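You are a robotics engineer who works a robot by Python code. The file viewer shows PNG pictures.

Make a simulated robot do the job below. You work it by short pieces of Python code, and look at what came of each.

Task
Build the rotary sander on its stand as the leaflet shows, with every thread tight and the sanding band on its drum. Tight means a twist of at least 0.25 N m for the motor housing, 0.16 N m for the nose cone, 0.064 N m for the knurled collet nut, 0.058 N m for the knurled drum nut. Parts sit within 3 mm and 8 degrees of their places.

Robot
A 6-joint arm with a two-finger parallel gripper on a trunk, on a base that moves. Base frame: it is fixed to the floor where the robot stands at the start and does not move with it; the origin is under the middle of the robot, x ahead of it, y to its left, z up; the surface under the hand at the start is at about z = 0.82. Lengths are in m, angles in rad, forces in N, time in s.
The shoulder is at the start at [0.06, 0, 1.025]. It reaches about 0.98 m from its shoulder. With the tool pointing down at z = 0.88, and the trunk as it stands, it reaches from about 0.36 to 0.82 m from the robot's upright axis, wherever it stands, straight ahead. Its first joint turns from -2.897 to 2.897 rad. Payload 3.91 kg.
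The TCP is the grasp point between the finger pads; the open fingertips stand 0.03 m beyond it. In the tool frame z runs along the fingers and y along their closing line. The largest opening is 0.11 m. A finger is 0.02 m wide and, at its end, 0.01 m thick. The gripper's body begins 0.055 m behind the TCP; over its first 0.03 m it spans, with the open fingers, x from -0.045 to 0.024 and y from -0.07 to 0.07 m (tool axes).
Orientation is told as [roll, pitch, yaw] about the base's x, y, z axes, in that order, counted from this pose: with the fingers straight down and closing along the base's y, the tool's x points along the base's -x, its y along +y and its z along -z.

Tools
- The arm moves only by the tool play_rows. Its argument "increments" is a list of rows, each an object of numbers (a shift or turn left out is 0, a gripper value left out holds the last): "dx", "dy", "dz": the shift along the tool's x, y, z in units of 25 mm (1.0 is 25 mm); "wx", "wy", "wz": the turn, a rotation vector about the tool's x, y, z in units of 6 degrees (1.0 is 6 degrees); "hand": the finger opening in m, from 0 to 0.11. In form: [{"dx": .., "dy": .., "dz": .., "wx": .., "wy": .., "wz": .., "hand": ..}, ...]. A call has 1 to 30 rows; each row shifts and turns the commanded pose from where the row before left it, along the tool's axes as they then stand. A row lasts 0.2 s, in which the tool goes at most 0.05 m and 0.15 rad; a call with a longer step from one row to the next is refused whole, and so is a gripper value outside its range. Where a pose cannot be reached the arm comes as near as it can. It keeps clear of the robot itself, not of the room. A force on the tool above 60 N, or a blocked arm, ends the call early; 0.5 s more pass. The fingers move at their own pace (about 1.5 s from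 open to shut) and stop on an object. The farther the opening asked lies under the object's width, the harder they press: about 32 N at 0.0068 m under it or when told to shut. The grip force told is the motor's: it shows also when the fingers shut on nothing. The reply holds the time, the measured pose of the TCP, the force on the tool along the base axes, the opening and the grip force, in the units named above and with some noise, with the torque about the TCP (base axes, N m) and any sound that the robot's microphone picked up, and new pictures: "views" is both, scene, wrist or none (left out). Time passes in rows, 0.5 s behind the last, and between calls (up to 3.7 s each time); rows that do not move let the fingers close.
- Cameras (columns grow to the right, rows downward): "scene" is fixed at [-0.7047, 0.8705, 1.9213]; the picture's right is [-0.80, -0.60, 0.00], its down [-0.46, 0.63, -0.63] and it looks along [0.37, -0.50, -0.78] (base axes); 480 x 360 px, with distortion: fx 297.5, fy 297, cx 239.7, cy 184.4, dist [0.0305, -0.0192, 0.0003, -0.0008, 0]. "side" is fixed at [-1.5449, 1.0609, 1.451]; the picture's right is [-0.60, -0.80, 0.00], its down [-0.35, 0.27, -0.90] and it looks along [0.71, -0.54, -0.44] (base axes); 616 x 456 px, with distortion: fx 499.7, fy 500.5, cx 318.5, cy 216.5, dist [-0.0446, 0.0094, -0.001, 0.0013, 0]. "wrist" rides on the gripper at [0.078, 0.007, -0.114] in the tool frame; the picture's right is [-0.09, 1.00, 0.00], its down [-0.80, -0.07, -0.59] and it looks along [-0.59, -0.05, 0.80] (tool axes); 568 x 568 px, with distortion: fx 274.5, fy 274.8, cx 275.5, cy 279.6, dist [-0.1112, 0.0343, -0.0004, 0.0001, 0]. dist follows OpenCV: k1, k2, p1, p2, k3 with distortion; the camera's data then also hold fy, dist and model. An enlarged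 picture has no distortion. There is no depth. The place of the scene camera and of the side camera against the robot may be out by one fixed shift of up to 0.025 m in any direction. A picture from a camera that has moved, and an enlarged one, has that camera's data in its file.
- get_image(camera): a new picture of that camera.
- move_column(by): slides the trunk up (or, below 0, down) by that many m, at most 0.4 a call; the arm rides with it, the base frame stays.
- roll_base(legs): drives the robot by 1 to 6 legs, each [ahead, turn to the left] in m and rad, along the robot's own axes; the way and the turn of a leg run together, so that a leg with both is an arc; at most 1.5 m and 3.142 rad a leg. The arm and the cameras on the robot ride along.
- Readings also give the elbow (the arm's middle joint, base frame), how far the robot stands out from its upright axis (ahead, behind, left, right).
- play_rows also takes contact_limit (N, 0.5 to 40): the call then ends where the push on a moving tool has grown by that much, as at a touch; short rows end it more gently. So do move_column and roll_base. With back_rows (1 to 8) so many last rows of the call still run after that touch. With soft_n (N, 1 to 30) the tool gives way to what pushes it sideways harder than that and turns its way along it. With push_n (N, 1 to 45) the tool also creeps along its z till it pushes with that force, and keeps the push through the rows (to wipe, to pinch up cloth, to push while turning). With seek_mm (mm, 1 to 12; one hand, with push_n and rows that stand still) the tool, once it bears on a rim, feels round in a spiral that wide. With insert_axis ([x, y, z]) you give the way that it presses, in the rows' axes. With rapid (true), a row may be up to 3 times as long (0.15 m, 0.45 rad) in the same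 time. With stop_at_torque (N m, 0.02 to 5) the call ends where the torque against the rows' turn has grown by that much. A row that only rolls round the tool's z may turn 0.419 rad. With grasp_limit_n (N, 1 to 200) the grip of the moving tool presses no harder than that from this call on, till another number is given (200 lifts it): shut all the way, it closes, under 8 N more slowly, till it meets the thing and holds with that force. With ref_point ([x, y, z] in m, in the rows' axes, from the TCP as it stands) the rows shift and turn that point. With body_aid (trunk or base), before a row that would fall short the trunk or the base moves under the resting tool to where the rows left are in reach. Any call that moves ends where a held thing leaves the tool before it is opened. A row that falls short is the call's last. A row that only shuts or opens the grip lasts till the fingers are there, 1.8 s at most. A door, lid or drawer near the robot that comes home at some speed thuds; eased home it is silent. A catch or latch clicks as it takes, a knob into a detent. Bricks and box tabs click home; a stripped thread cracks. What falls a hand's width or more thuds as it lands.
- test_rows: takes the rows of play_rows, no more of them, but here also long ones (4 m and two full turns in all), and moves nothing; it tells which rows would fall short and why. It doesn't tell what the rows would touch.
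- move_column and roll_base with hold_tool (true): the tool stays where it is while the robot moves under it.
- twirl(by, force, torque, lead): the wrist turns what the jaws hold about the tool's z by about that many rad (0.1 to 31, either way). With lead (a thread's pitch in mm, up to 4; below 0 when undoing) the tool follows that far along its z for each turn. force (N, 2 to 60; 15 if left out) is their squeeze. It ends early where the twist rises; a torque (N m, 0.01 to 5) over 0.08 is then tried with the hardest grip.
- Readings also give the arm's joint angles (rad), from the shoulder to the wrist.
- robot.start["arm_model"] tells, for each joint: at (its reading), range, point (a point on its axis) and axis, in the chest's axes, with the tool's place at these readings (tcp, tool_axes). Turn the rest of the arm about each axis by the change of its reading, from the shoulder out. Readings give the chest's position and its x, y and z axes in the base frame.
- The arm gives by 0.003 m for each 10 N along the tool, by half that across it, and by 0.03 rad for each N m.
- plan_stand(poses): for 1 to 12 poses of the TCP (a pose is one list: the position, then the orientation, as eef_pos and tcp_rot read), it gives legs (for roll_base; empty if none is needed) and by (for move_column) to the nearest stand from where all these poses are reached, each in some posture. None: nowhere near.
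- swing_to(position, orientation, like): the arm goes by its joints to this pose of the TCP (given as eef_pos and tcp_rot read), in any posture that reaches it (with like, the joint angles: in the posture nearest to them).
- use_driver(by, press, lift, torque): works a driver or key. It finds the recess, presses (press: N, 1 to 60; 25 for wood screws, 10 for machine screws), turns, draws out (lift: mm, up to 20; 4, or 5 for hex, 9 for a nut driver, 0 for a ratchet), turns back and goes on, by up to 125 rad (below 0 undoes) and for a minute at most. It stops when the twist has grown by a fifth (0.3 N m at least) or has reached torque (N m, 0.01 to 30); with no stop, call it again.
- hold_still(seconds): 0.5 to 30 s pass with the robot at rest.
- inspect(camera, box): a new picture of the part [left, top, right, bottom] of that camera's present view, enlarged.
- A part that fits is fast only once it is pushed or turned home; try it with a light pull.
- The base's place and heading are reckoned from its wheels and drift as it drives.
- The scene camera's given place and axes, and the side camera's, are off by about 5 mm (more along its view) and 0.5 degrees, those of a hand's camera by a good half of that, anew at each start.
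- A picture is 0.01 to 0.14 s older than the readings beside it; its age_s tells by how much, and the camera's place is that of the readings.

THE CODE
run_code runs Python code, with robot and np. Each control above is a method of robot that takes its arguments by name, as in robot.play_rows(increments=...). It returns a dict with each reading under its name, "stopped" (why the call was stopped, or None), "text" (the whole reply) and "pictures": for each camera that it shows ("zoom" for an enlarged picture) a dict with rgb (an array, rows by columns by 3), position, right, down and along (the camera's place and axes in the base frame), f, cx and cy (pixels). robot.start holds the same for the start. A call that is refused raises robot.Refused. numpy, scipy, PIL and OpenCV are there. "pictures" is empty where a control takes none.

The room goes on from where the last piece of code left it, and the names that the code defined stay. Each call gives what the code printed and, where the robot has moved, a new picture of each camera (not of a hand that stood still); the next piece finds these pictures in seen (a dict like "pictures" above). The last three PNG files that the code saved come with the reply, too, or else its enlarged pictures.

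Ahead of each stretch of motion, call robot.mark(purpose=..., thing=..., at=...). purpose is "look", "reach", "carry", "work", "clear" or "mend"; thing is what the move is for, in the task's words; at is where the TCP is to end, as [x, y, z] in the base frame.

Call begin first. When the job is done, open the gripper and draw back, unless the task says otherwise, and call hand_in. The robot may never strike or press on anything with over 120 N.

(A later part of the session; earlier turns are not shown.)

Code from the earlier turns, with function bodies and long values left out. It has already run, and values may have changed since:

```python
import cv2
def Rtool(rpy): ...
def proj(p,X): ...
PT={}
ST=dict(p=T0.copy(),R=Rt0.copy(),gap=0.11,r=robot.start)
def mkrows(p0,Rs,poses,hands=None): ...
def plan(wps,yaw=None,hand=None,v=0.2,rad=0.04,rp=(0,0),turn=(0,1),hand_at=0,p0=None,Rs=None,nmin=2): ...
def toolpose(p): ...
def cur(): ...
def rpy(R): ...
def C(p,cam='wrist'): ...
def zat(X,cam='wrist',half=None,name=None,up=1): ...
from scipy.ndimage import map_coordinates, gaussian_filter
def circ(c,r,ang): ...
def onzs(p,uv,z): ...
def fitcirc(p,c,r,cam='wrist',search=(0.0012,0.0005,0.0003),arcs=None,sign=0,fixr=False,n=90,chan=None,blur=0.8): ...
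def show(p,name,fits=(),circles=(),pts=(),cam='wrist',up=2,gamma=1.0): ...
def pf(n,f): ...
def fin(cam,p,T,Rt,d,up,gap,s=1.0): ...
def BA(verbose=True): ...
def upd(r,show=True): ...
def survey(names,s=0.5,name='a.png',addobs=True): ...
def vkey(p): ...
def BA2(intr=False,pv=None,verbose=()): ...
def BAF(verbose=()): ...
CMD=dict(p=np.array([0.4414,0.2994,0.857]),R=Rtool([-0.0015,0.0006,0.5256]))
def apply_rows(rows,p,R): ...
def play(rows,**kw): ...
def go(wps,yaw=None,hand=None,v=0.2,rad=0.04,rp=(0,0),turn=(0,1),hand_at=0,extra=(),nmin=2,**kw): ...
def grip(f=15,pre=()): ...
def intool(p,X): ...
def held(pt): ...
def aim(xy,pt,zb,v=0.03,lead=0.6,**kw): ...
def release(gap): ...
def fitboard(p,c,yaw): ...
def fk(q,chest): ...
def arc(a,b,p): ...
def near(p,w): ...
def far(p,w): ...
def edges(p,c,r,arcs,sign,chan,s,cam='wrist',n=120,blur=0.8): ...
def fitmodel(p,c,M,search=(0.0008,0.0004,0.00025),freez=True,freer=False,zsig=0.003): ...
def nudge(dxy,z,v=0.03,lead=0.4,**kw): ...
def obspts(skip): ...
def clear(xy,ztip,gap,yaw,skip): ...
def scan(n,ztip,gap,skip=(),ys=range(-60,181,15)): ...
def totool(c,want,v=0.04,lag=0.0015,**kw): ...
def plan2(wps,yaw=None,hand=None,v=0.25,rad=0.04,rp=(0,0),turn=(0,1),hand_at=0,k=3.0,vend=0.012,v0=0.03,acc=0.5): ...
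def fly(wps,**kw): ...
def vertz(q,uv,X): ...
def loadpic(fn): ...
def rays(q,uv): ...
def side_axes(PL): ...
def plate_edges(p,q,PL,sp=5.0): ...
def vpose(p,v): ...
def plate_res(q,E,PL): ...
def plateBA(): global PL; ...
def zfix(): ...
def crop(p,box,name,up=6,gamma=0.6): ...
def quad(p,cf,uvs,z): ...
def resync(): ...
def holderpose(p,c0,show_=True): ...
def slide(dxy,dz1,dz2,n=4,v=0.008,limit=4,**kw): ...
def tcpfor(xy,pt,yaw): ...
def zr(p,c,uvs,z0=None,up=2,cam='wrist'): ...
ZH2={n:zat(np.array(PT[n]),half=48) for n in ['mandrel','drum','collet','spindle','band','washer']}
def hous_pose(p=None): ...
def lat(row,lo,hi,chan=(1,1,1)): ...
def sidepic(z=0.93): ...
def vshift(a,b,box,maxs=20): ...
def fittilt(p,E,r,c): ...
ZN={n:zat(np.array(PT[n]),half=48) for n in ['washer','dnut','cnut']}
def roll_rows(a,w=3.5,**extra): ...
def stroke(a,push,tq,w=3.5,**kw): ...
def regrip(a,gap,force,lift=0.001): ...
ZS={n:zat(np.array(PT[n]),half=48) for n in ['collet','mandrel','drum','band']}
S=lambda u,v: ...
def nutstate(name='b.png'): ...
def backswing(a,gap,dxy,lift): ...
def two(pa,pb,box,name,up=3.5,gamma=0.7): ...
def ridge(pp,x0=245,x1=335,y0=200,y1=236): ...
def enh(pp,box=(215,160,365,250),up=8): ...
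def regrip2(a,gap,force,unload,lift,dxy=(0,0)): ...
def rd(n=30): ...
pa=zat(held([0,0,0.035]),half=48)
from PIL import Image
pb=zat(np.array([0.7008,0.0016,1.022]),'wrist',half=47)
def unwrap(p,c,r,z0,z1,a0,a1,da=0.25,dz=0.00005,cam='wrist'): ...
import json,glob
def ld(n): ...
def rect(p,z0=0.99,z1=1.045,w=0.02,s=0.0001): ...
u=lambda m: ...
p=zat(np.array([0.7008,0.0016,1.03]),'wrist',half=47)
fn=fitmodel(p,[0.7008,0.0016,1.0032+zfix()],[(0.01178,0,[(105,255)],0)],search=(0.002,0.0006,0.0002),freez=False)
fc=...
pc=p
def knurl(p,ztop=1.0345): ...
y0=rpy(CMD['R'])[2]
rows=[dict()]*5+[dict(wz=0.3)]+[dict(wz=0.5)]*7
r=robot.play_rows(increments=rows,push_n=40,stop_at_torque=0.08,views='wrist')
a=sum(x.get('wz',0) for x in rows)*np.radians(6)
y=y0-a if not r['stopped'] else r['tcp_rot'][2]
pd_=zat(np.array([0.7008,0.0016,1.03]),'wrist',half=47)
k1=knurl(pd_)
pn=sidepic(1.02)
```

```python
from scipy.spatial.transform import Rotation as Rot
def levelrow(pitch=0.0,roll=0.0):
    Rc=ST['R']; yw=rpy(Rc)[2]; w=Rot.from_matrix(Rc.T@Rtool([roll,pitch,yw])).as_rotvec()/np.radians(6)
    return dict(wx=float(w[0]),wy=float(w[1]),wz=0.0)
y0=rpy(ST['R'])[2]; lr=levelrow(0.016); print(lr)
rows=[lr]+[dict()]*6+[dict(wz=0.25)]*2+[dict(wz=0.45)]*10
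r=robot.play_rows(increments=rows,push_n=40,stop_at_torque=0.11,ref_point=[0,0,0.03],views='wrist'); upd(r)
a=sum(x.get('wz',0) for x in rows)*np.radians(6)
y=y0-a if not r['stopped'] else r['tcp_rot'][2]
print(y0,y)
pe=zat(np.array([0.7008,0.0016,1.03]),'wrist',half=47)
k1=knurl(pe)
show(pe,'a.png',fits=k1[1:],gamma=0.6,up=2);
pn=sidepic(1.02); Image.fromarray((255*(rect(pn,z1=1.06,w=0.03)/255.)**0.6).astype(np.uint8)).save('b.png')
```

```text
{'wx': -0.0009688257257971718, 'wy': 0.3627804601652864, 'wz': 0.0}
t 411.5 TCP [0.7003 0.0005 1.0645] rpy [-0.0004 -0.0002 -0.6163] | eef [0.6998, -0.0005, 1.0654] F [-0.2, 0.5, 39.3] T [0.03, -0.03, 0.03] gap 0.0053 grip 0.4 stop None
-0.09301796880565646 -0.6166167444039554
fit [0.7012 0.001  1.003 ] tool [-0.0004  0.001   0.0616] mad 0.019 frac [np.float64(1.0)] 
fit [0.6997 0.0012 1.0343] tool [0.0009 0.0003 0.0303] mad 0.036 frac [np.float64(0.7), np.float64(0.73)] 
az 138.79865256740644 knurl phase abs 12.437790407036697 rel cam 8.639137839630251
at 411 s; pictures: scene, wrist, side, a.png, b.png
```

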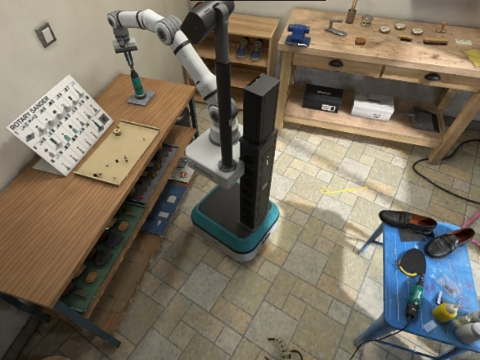

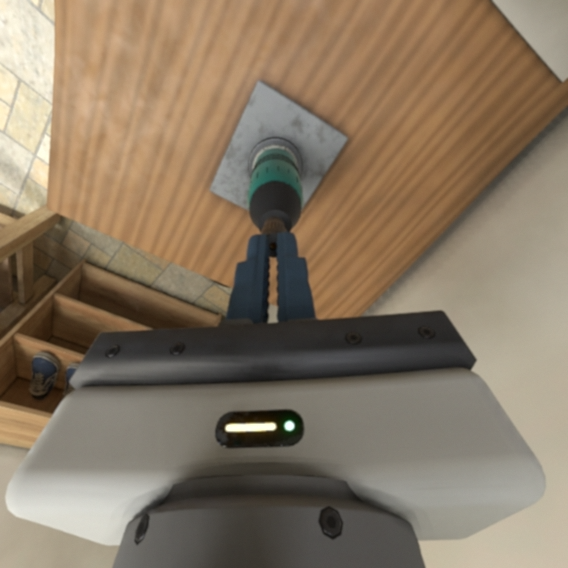

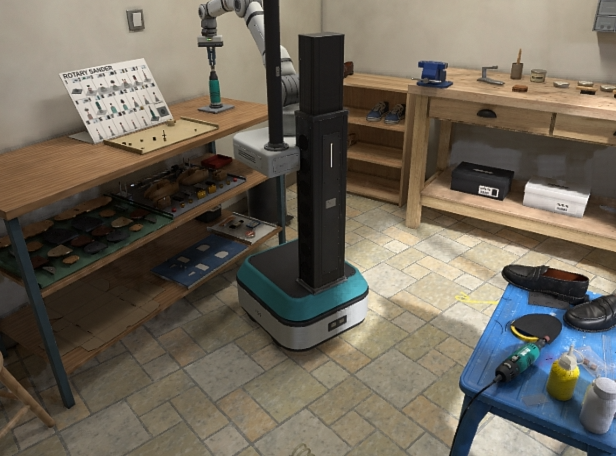

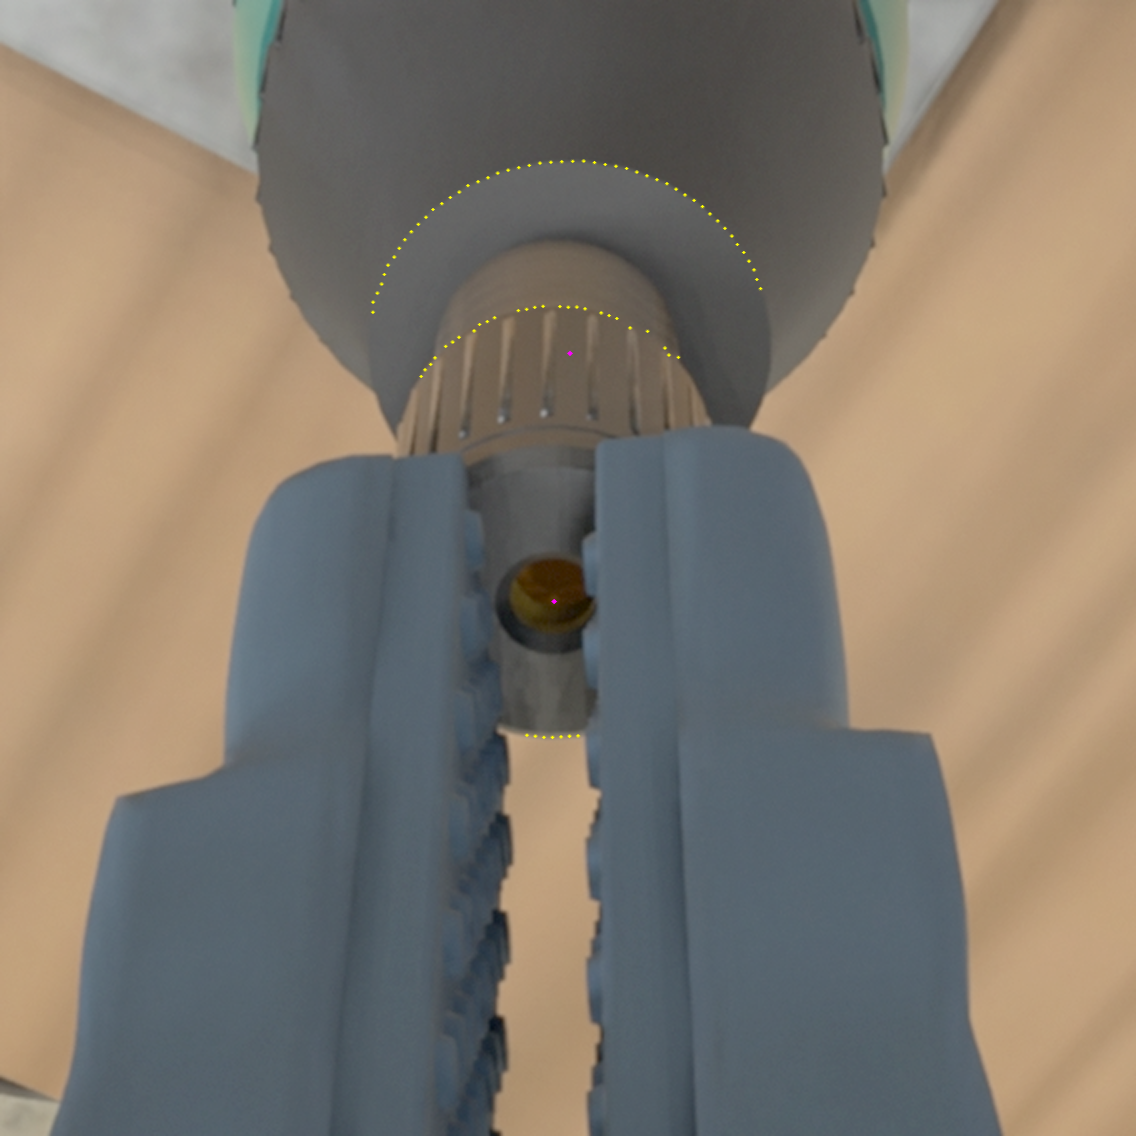

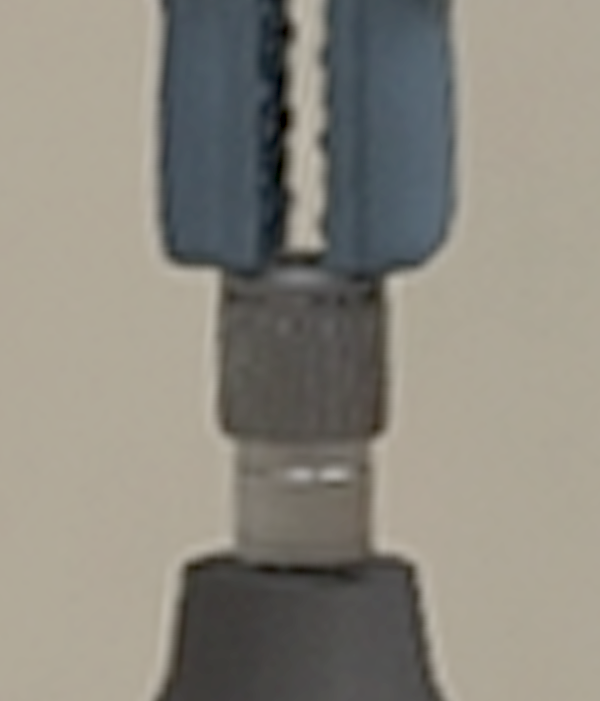

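```python
y0=rpy(ST['R'])[2]
rows=[dict()]*2+[dict(wz=w) for w in (0.3,0.7,1.1,1.5,1.8,1.8,1.5,1.0,0.5,0.3)]
a=sum(x.get('wz',0) for x in rows)*np.radians(6); print(np.degrees(a))
r=robot.play_rows(increments=rows,push_n=45,stop_at_torque=0.13,views='wrist'); upd(r)
pf_=zat(np.array([0.7008,0.0016,1.03]),'wrist',half=47)
k1=knurl(pf_)
show(pf_,'a.png',fits=k1[1:],gamma=0.6,up=2);
if not r['stopped']:
    rows=[dict()]+[dict(wz=w) for w in (0.2,0.4,0.6,0.7,0.7,0.6,0.3)]
    r=robot.play_rows(increments=rows,push_n=45,stop_at_torque=0.08,views='wrist'); upd(r)
    pg=zat(np.array([0.7008,0.0016,1.03]),'wrist',half=47)
    k1=knurl(pg)
    show(pg,'b.png',fits=k1[1:],gamma=0.6,up=2);
```

```text
63.0
t 413.3 TCP [0.7032 0.0001 1.0638] rpy [ 0.0009 -0.0007 -0.8325] | eef [0.703, -0.0008, 1.0647] F [-1.1, -0.1, 6.3] T [-0.05, 0.03, 0.0] gap 0.0052 grip 0.3 stop stopped in row 6: the torque grew by the amount asked; the commanded pose is now the measured one
  >> stopped in row 6: the torque grew by the amount asked; the commanded pose is now the measured one
fit [0.7004 0.001  1.003 ] tool [ 0.0026 -0.0015  0.0609] mad 0.013 frac [np.float64(0.96)] 
fit [0.7004 0.0015 1.0343] tool [ 0.003  -0.0011  0.0296] mad 0.015 frac [np.float64(0.9), np.float64(0.76)] 
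az 125.34810005716714 knurl phase abs 14.32582327387656 rel cam 8.977723216709421
at 413 s; pictures: scene, wrist, side, a.png
```

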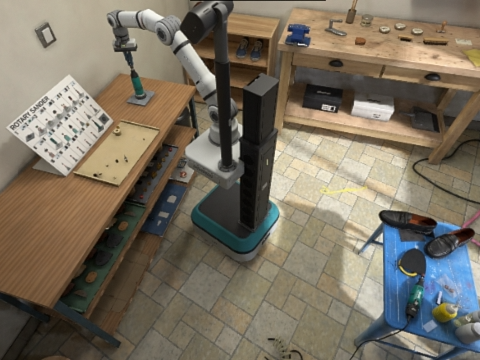

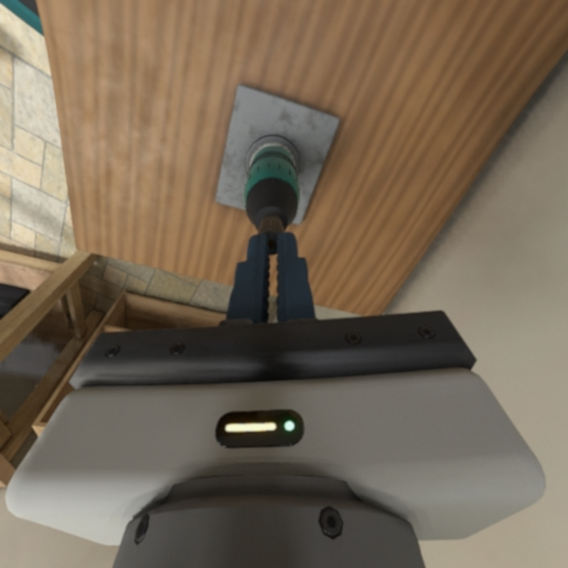

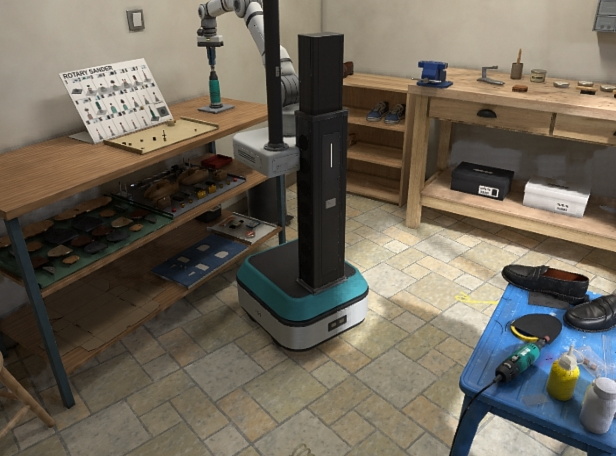

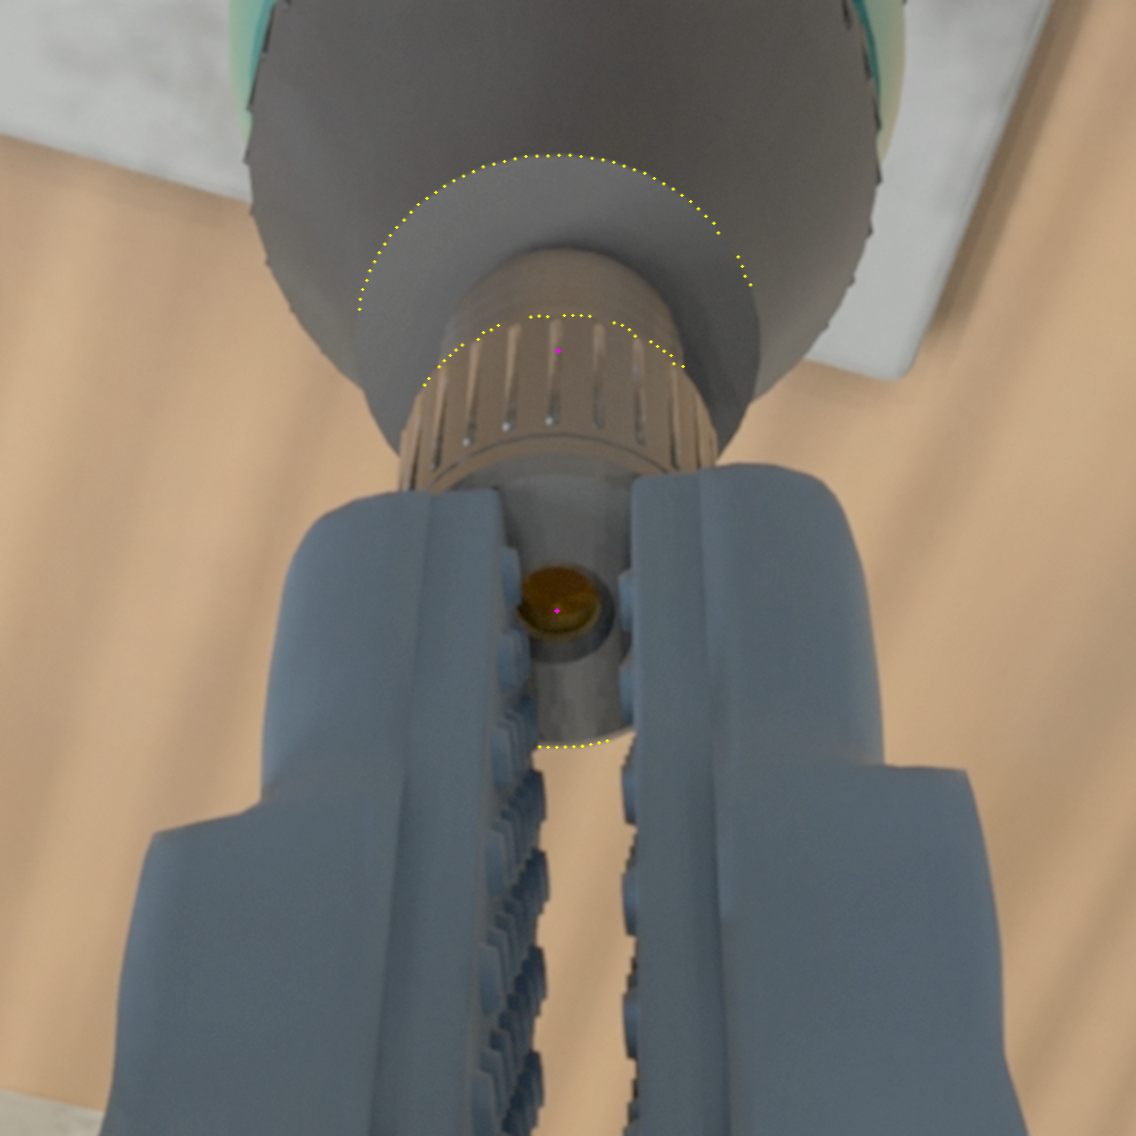

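```python
def spin_unwrap(p,ztop=1.0345,span=70,hole=None):
    q=C(p); z0=p['position'][2]
    # height of the nut top from the told pose of this picture
    fn=fitmodel(p,[0.7008,0.0016,1.0032],[(0.01178,0,[(125,235)],0)],search=(0.0025,0.0006,0.0002),freez=False)
    fc=fitmodel(p,[*fn['c'][:2],ztop],[(0.0085,-0.0008,[(-15,15)],0),(0.0085,-0.0165,[(135,225)],0)],search=(0.0018,0.0004,0.0002),freez=False)
    c=fc['c']; az=np.degrees(np.arctan2(*(q['position'][:2]-c[:2])[::-1]))
    u,A,Z=unwrap(p,c,0.0085,c[2]-0.0175,c[2]-0.002,az-span,az+span,dz=0.0001)
    u2,A2,Z2=unwrap(p,c,0.0069,1.003,1.0155,az-span,az+span,dz=0.00005)
    return u,u2,A,az,c
SU=[spin_unwrap(p) for p in (pa,pb,pc,pd_,pe,pf_)]
tiles=[]
for u,u2,A,az,c in SU:
    g=u2.astype(float).mean(-1); g=gaussian_filter(g,2.0)-gaussian_filter(g,(2,25)); t=np.clip(128+g*40,0,255).astype(np.uint8)
    tiles.append(np.vstack([(255*(u/255.)**0.6).astype(np.uint8),np.dstack([t]*3)]))
Image.fromarray(np.vstack([np.hstack(tiles[:3]),np.hstack(tiles[3:])])).save('a.png')
```

```text
fit [0.701  0.0017 1.0032] tool [-0.0004  0.0005  0.0483] mad 0.028 frac [np.float64(0.92)] 
fit [0.7004 0.0008 1.0345] tool [0.0006 0.0001 0.017 ] mad 0.021 frac [np.float64(1.0), np.float64(0.8)] 
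fit [0.7011 0.0004 1.0032] tool [-0.0009  0.0007  0.0396] mad 0.014 frac [np.float64(1.0)] 
fit [0.6997 0.0001 1.0345] tool [0.0003 0.     0.0083] mad 0.016 frac [np.float64(1.0), np.float64(0.63)] 
fit [0.7004 0.0014 1.0032] tool [-0.0002  0.001   0.0612] mad 0.014 frac [np.float64(1.0)] 
fit [0.6994 0.0011 1.0345] tool [0.0008 0.0006 0.0299] mad 0.027 frac [np.float64(0.7), np.float64(0.8)] 
fit [0.7015 0.0017 1.0032] tool [0.0014 0.001  0.0623] mad 0.014 frac [np.float64(1.0)] 
fit [0.7014 0.0013 1.0345] tool [0.0007 0.0005 0.031 ] mad 0.045 frac [np.float64(0.5), np.float64(0.63)] 
fit [0.7011 0.0011 1.0032] tool [-0.0003  0.001   0.0613] mad 0.017 frac [np.float64(1.0)] 
fit [0.6997 0.0014 1.0345] tool [0.001  0.0004 0.03  ] mad 0.033 frac [np.float64(0.8), np.float64(0.7)] 
fit [0.7004 0.0011 1.0032] tool [ 0.0027 -0.0015  0.0606] mad 0.015 frac [np.float64(1.0)] 
fit [0.7004 0.0016 1.0345] tool [ 0.0031 -0.0011  0.0293] mad 0.021 frac [np.float64(0.9), np.float64(0.77)]
at 413 s; pictures: a.png
```

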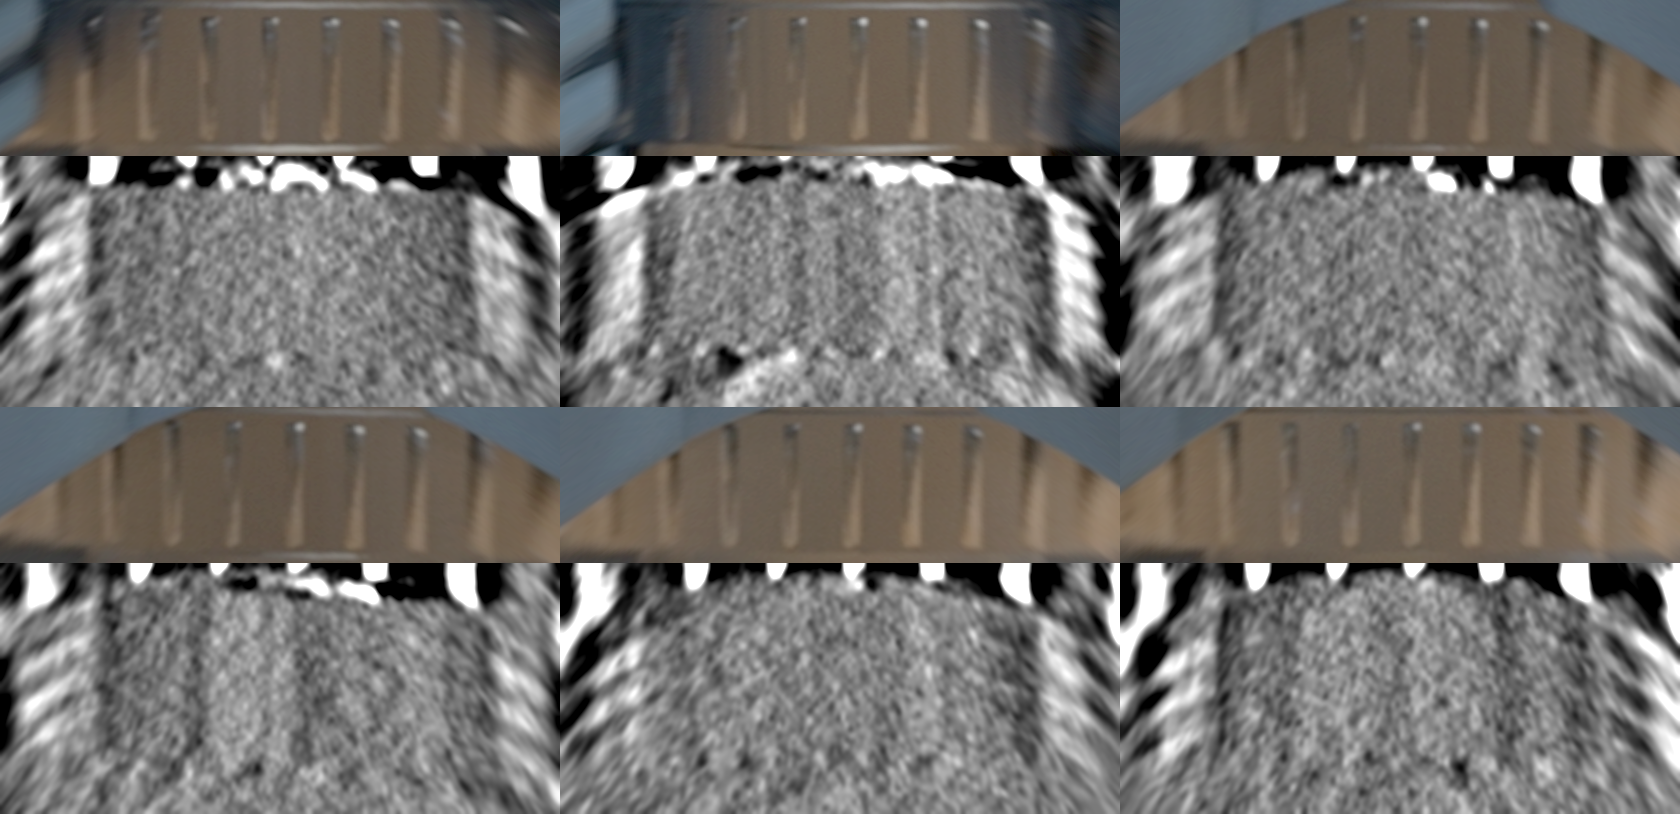

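```python
y0=rpy(ST['R'])[2]
yw=y0; Rc=ST['R']
# pre-lean against the sag under load: a turn about the base's y axis
w=Rc.T@np.array([0,0.019,0])/np.radians(6); lr=dict(wx=float(w[0]),wy=float(w[1])); print(lr)
rows=[lr]+[dict()]*4+[dict(wz=w_) for w_ in (0.3,0.7,1.1,1.25,1.25,1.25,1.25,1.25,1.25,1.0,0.7,0.4,0.15)]
a=sum(x.get('wz',0) for x in rows)*np.radians(6); print(np.degrees(a))
r=robot.play_rows(increments=rows,push_n=45,stop_at_torque=0.3,ref_point=[0.0025,-0.001,0.03],views='wrist'); upd(r)
ph=zat(np.array([0.7008,0.0016,1.03]),'wrist',half=47)
k1=knurl(ph)
show(ph,'a.png',fits=k1[1:],gamma=0.6,up=2);
pn=sidepic(1.02); Image.fromarray((255*(rect(pn,z1=1.06,w=0.03)/255.)**0.6).astype(np.uint8)).save('b.png')
```

```text
{'wx': 0.13419413147651155, 'wy': 0.12211137326180374}
71.10000000000001
t 417.4 TCP [ 0.6998 -0.0011  1.064 ] rpy [-0.0001  0.0017 -2.0725] | eef [0.6983, -0.0015, 1.0649] F [1.4, -2.0, 43.7] T [0.07, -0.08, 0.0] gap 0.0045 grip 0.1 stop None
fit [0.7011 0.0013 1.0029] tool [ 0.0026 -0.      0.061 ] mad 0.015 frac [np.float64(1.0)] 
fit [0.7001 0.0024 1.0342] tool [ 0.0031 -0.0015  0.0297] mad 0.029 frac [np.float64(0.8), np.float64(0.65)] 
az 53.90979935937131 knurl phase abs 1.3345440666769208 rel cam 7.4247447073056065
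at 417 s; pictures: scene, wrist, side, a.png, b.png
```

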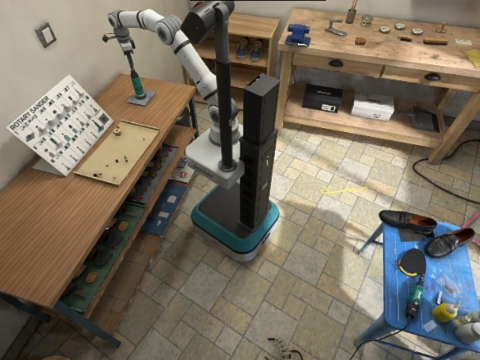

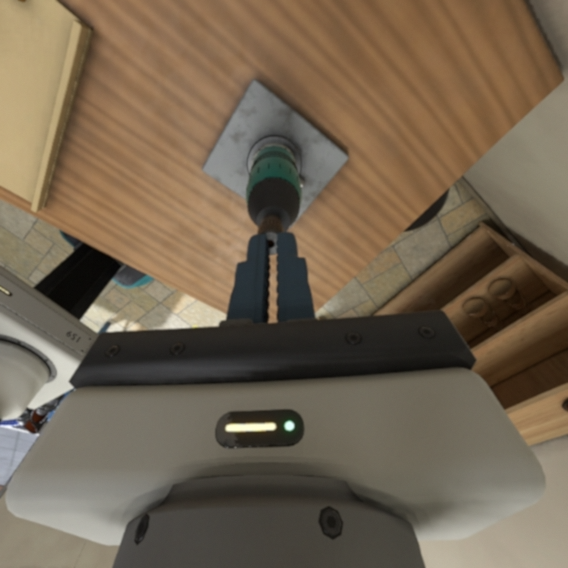

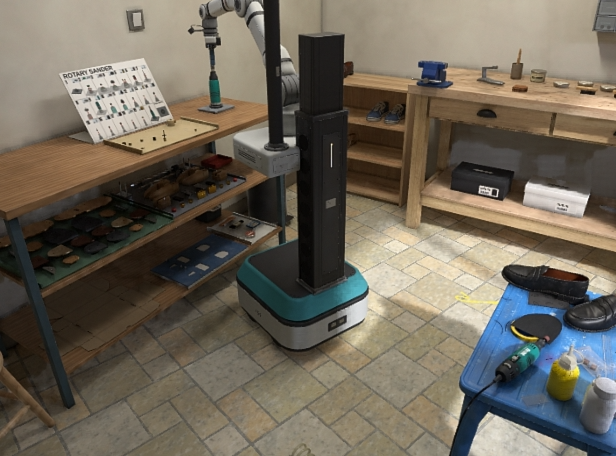

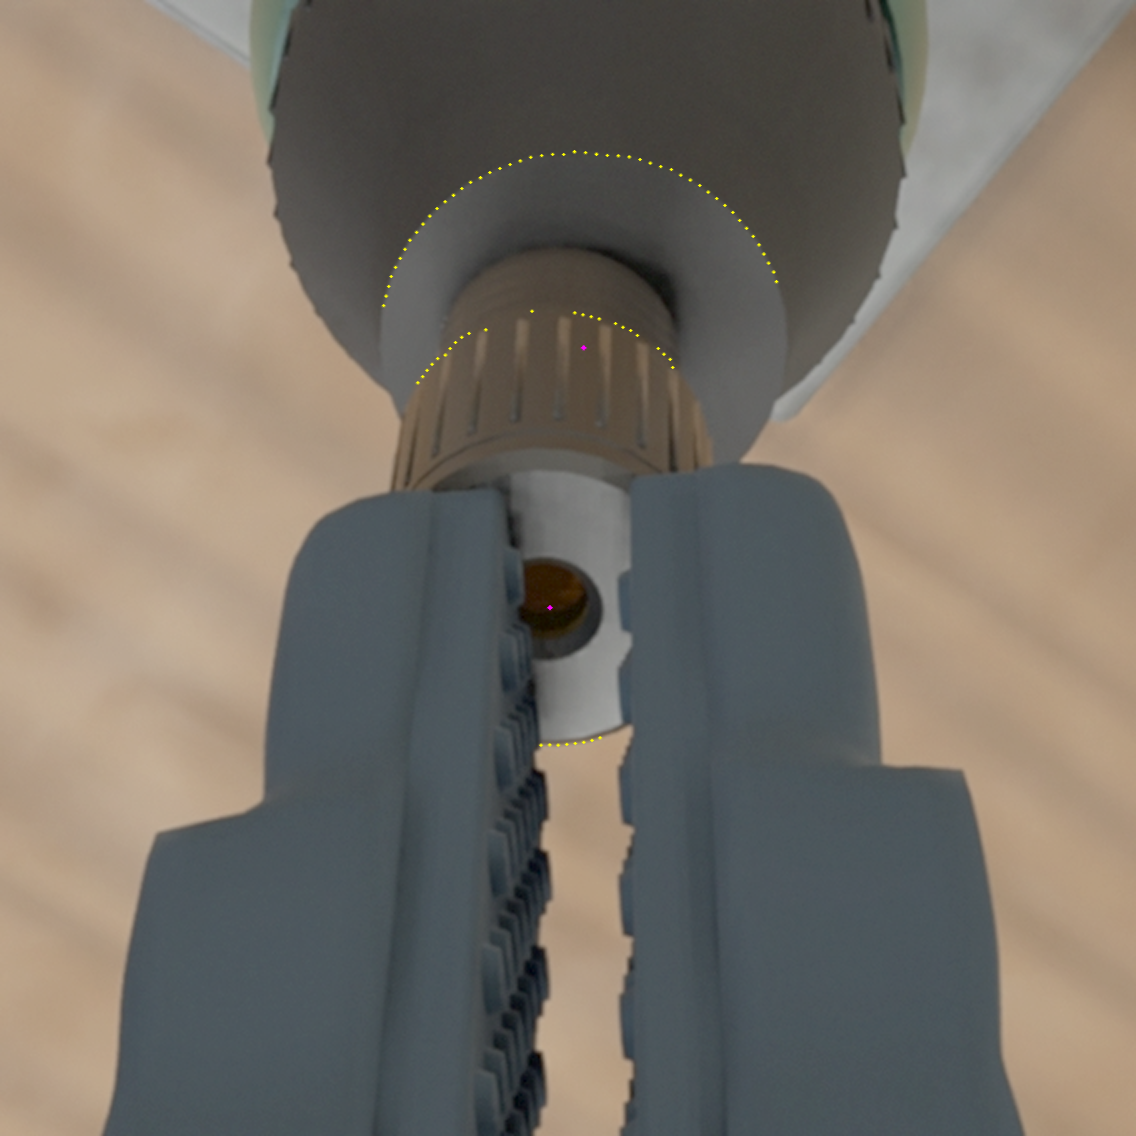

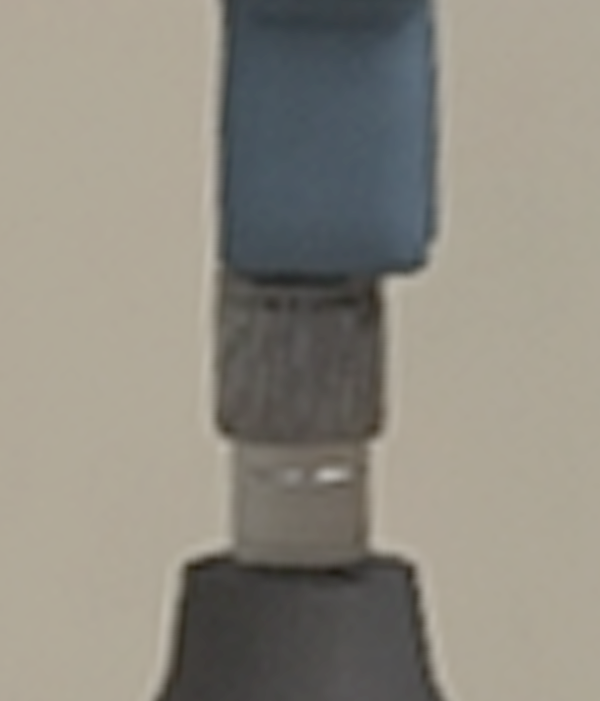

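```python
fs=sorted(glob.glob('pics/*_zoom.json'))[-16:]
SIDE=[]
for f in fs:
    j=json.load(open(f))
    if j['position'][0]<-1 and abs(j['f']-2902)<2: SIDE.append(int(f[5:8]))
print(SIDE)
def sideavg(n=8,z=1.02):
    ps_=[sidepic(z) for _ in range(n)]; p=dict(ps_[0]); p['rgb']=np.mean([x['rgb'] for x in ps_],0).astype(np.float32); return p
SL=sideavg()
def prof(p):
    R_=rect(p,z0=0.995,z1=1.04,w=0.015,s=0.00005).astype(float).mean(-1)  # rows 0.05 mm
    Z=np.arange(1.04,0.995,-0.00005)[:R_.shape[0]]
    bg=np.median(R_[(Z<1.014)&(Z>1.008)][:,:40])
    # silhouette edges per row
    out=[]
    for row in R_:
        g=np.gradient(gaussian_filter(row,3)); out.append((np.argmin(g[60:220])+60,np.argmax(g[380:540])+380))
    out=np.array(out); cx=out[(Z<1.012)&(Z>1.007)].mean()
    # columns just outside the spindle but under the nut
    cols=[int(cx+s*d/0.05) for s in(-1,1) for d in np.arange(7.4,8.0,0.05)]
    v=R_[:,cols].mean(1); g=np.gradient(gaussian_filter(v,4)); m=(Z<1.0195)&(Z>1.014); w=np.clip(g[m]-0.5*g[m].max(),0,None); zf=(Z[m]*w).sum()/w.sum()
    v=R_[:,int(cx-20):int(cx+90)].mean(1); g=gaussian_filter(v,3)-gaussian_filter(v,25); m=(Z<1.0145)&(Z>1.0105); w=np.clip(g[m]-0.5*g[m].max(),0,None); zh=(Z[m]*w).sum()/w.sum()
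    v=R_[:,int(cx-60):int(cx+60)].mean(1); g=-np.gradient(gaussian_filter(v,4)); m=(Z<1.006)&(Z>1.0015); w=np.clip(g[m]-0.5*g[m].max(),0,None); zs=(Z[m]*w).sum()/w.sum()
    return np.round(1000*np.array([zf-1,zh-1,zs-1,zf-zh,zf-zs]),2)
for n in SIDE: print(n,prof(ld(n)))
print('now',prof(SL))
Image.fromarray((255*(np.hstack([rect(p,w=0.013) for p in [ld(n) for n in SIDE]+[SL]])/255.)**0.6).astype(np.uint8)).save('a.png')
pm=zat(np.array([0.372,0.415,0.85]),'side',half=26,name='b.png',up=2)
print(PT)
```

```text
[633, 637, 642, 647, 652, 661]
633 [14.26 12.61  3.71  1.65 10.55]
637 [16.77 12.75  3.76  4.02 13.01]
642 [16.73 12.63  3.7   4.1  13.03]
647 [16.78 12.75  3.79  4.03 12.99]
652 [16.43 12.6   3.62  3.83 12.81]
661 [16.22 12.54  3.54  3.68 12.69]
now [16.23 12.54  3.54  3.69 12.7 ]
{'arm': array([0.5486, 0.2977, 0.9755]), 'band': array([0.3994, 0.5526, 0.8397]), 'bear1': array([0.4628, 0.1961, 0.8329]), 'bh1': array([0.4944, 0.3405, 0.8352]), 'bh2': array([0.5257, 0.3423, 0.8354]), 'board': array([0.51  , 0.3415, 0.8348]), 'brush1': array([0.3336, 0.3835, 0.8425]), 'brush2': array([0.471 , 0.5374, 0.8429]), 'cnut': array([0.3821, 0.2772, 0.8439]), 'collet': array([0.3212, 0.507 , 0.8413]), 'dial': array([0.4413, 0.2992, 0.8348]), 'drum': array([0.3925, 0.4323, 0.8397]), 'fan': array([0.3831, 0.3656, 0.8366]), 'housing': array([0.4502, 0.4449, 0.9405]), 'mandrel': array([0.3552, 0.4011, 0.8738]), 'nose': array([0.4109, 0.1902, 0.8639]), 'pegA': array([0.4096, 0.4784, 0.8369]), 'pegB': array([0.3925, 0.5308, 0.8368]), 'pegS': array([0.4077, 0.246 , 0.8352]), 'spindle': array([0.3889, 0.4996, 0.8479]), 'stator': array([0.5091, 0.2104, 0.8822]), 'boss': array([0.7004, 0.0021, 0.8682]), 'pinF': array([0.7158, 0.0072, 0.8709]), 'pinN': array([ 0.6862, -0.0038,  0.8708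]), 'washer': array([0.5799, 0.3033, 0.8277]), 'dnut': array([0.5881, 0.2671, 0.8373]), 'holder': array([0.4375, 0.521 , 0.8431]), 'bear2': array([0.4893, 0.5148, 0.8332]), 'armholder': array([0.5486, 0.298 , 0.9755]), 'hf': array([0.4513, 0.5283, 0.8437]), 'hn': array([0.4236, 0.5137, 0.8423])}
at 417 s; pictures: a.png, b.png
```

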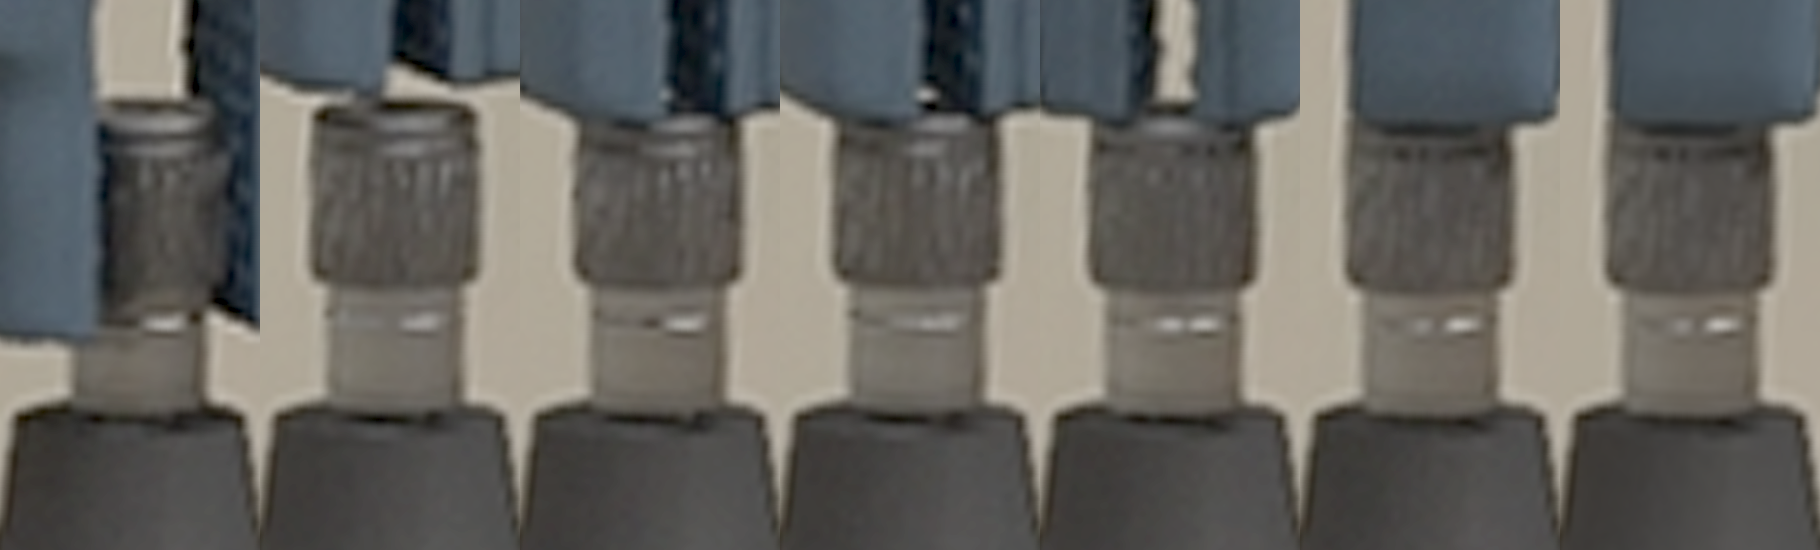

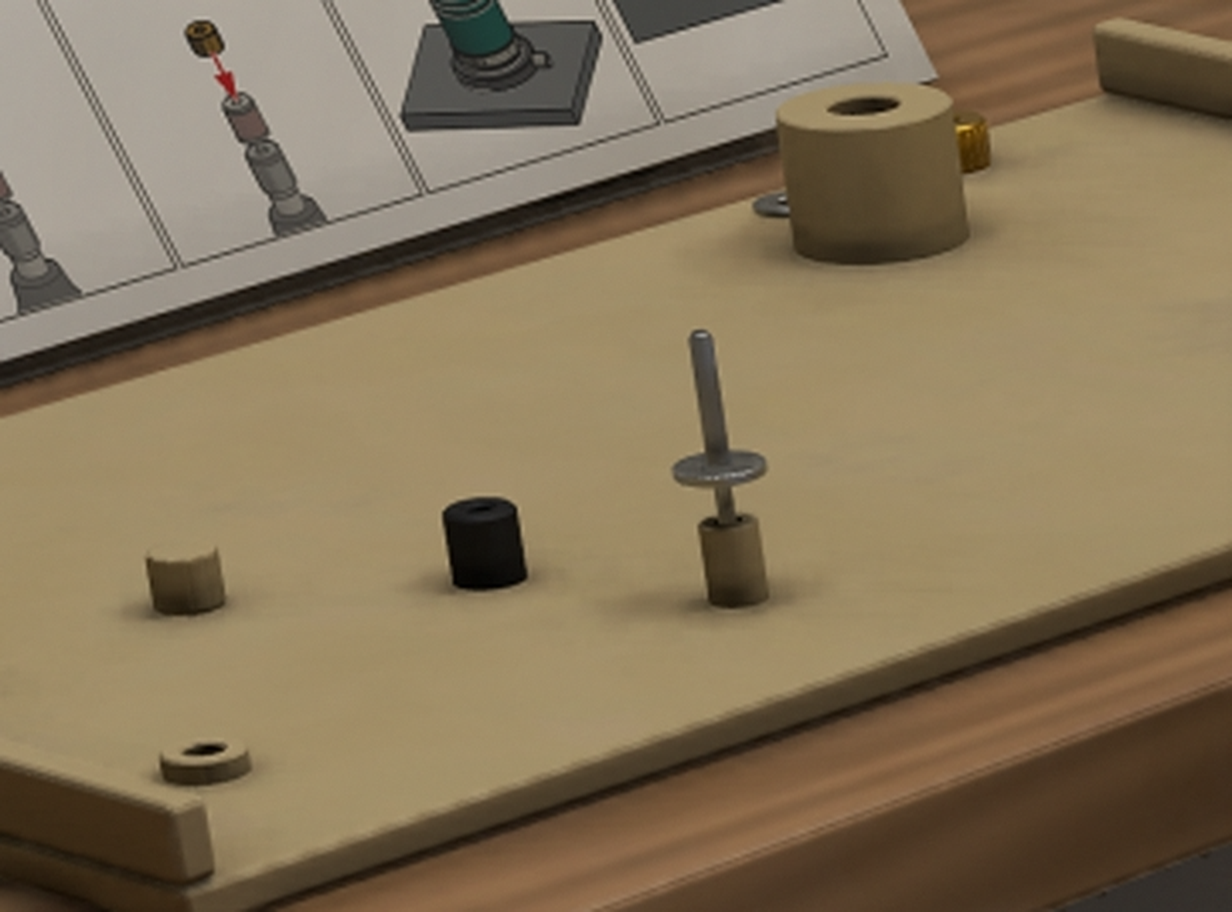

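```python
def rectat(p,ax,z0,z1,w=0.012,s=0.00005,cam='side'):
    q=C(p,cam); ax=np.array(ax[:2]); d=ax-q['position'][:2]; d/=np.linalg.norm(d); n=np.array([d[1],-d[0]])
    Uu=np.arange(-w,w,s); Z=np.arange(z1,z0,-s)
    X=np.stack([ax[0]+n[0]*Uu[None]+0*Z[:,None],ax[1]+n[1]*Uu[None]+0*Z[:,None],Z[:,None]+0*Uu[None]],-1)
    uv=proj(q,X).astype(np.float32); im=cv2.remap(p['rgb'],uv[...,0],uv[...,1],cv2.INTER_CUBIC)
    im=np.ascontiguousarray((255*(np.clip(im,0,255)/255.)**0.65).astype(np.uint8))
    for z in np.arange(np.ceil(z0*1000),z1*1000):
        y=int(round((z1-z/1000)/s)); cv2.line(im,(0,y),(18 if z%5==0 else 8,y),(255,255,0),1)
        if z%5==0: cv2.putText(im,'%d'%z,(20,y+4),0,0.45,(255,255,0),1)
    for u in np.arange(-int(w*1000),int(w*1000)+1):
        x=int(round((u/1000+w)/s)); cv2.line(im,(x,0),(x,18 if u%5==0 else 8),(255,255,0),1)
    return im
ims=[]
for n in ('mandrel','drum','band','dnut'):
    pz=zat(np.array([*PT[n][:2],0.85]),'side',half=51)
    ims.append(rectat(pz,PT[n],0.822,0.878,w=0.011))
Image.fromarray(np.hstack(ims)).save('a.png')
ims=[]
for n,D in (('mandrel',ZS),('drum',ZS),('band',ZS),('washer',ZN),('dnut',ZN),('washer',ZH2)):
    pz=D[n]; pz=pz[0] if isinstance(pz,(list,tuple)) else pz
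    u,v=proj(C(pz),PT[n]); ims.append(cv2.resize(cv2.getRectSubPix((255*(pz['rgb']/255.)**0.7).astype(np.uint8),(200,200),(float(u),float(v))),None,fx=2.8,fy=2.8,interpolation=cv2.INTER_CUBIC))
Image.fromarray(np.vstack([np.hstack(ims[:3]),np.hstack(ims[3:])])).save('b.png')
```

```text
at 417 s; pictures: a.png, b.png
```

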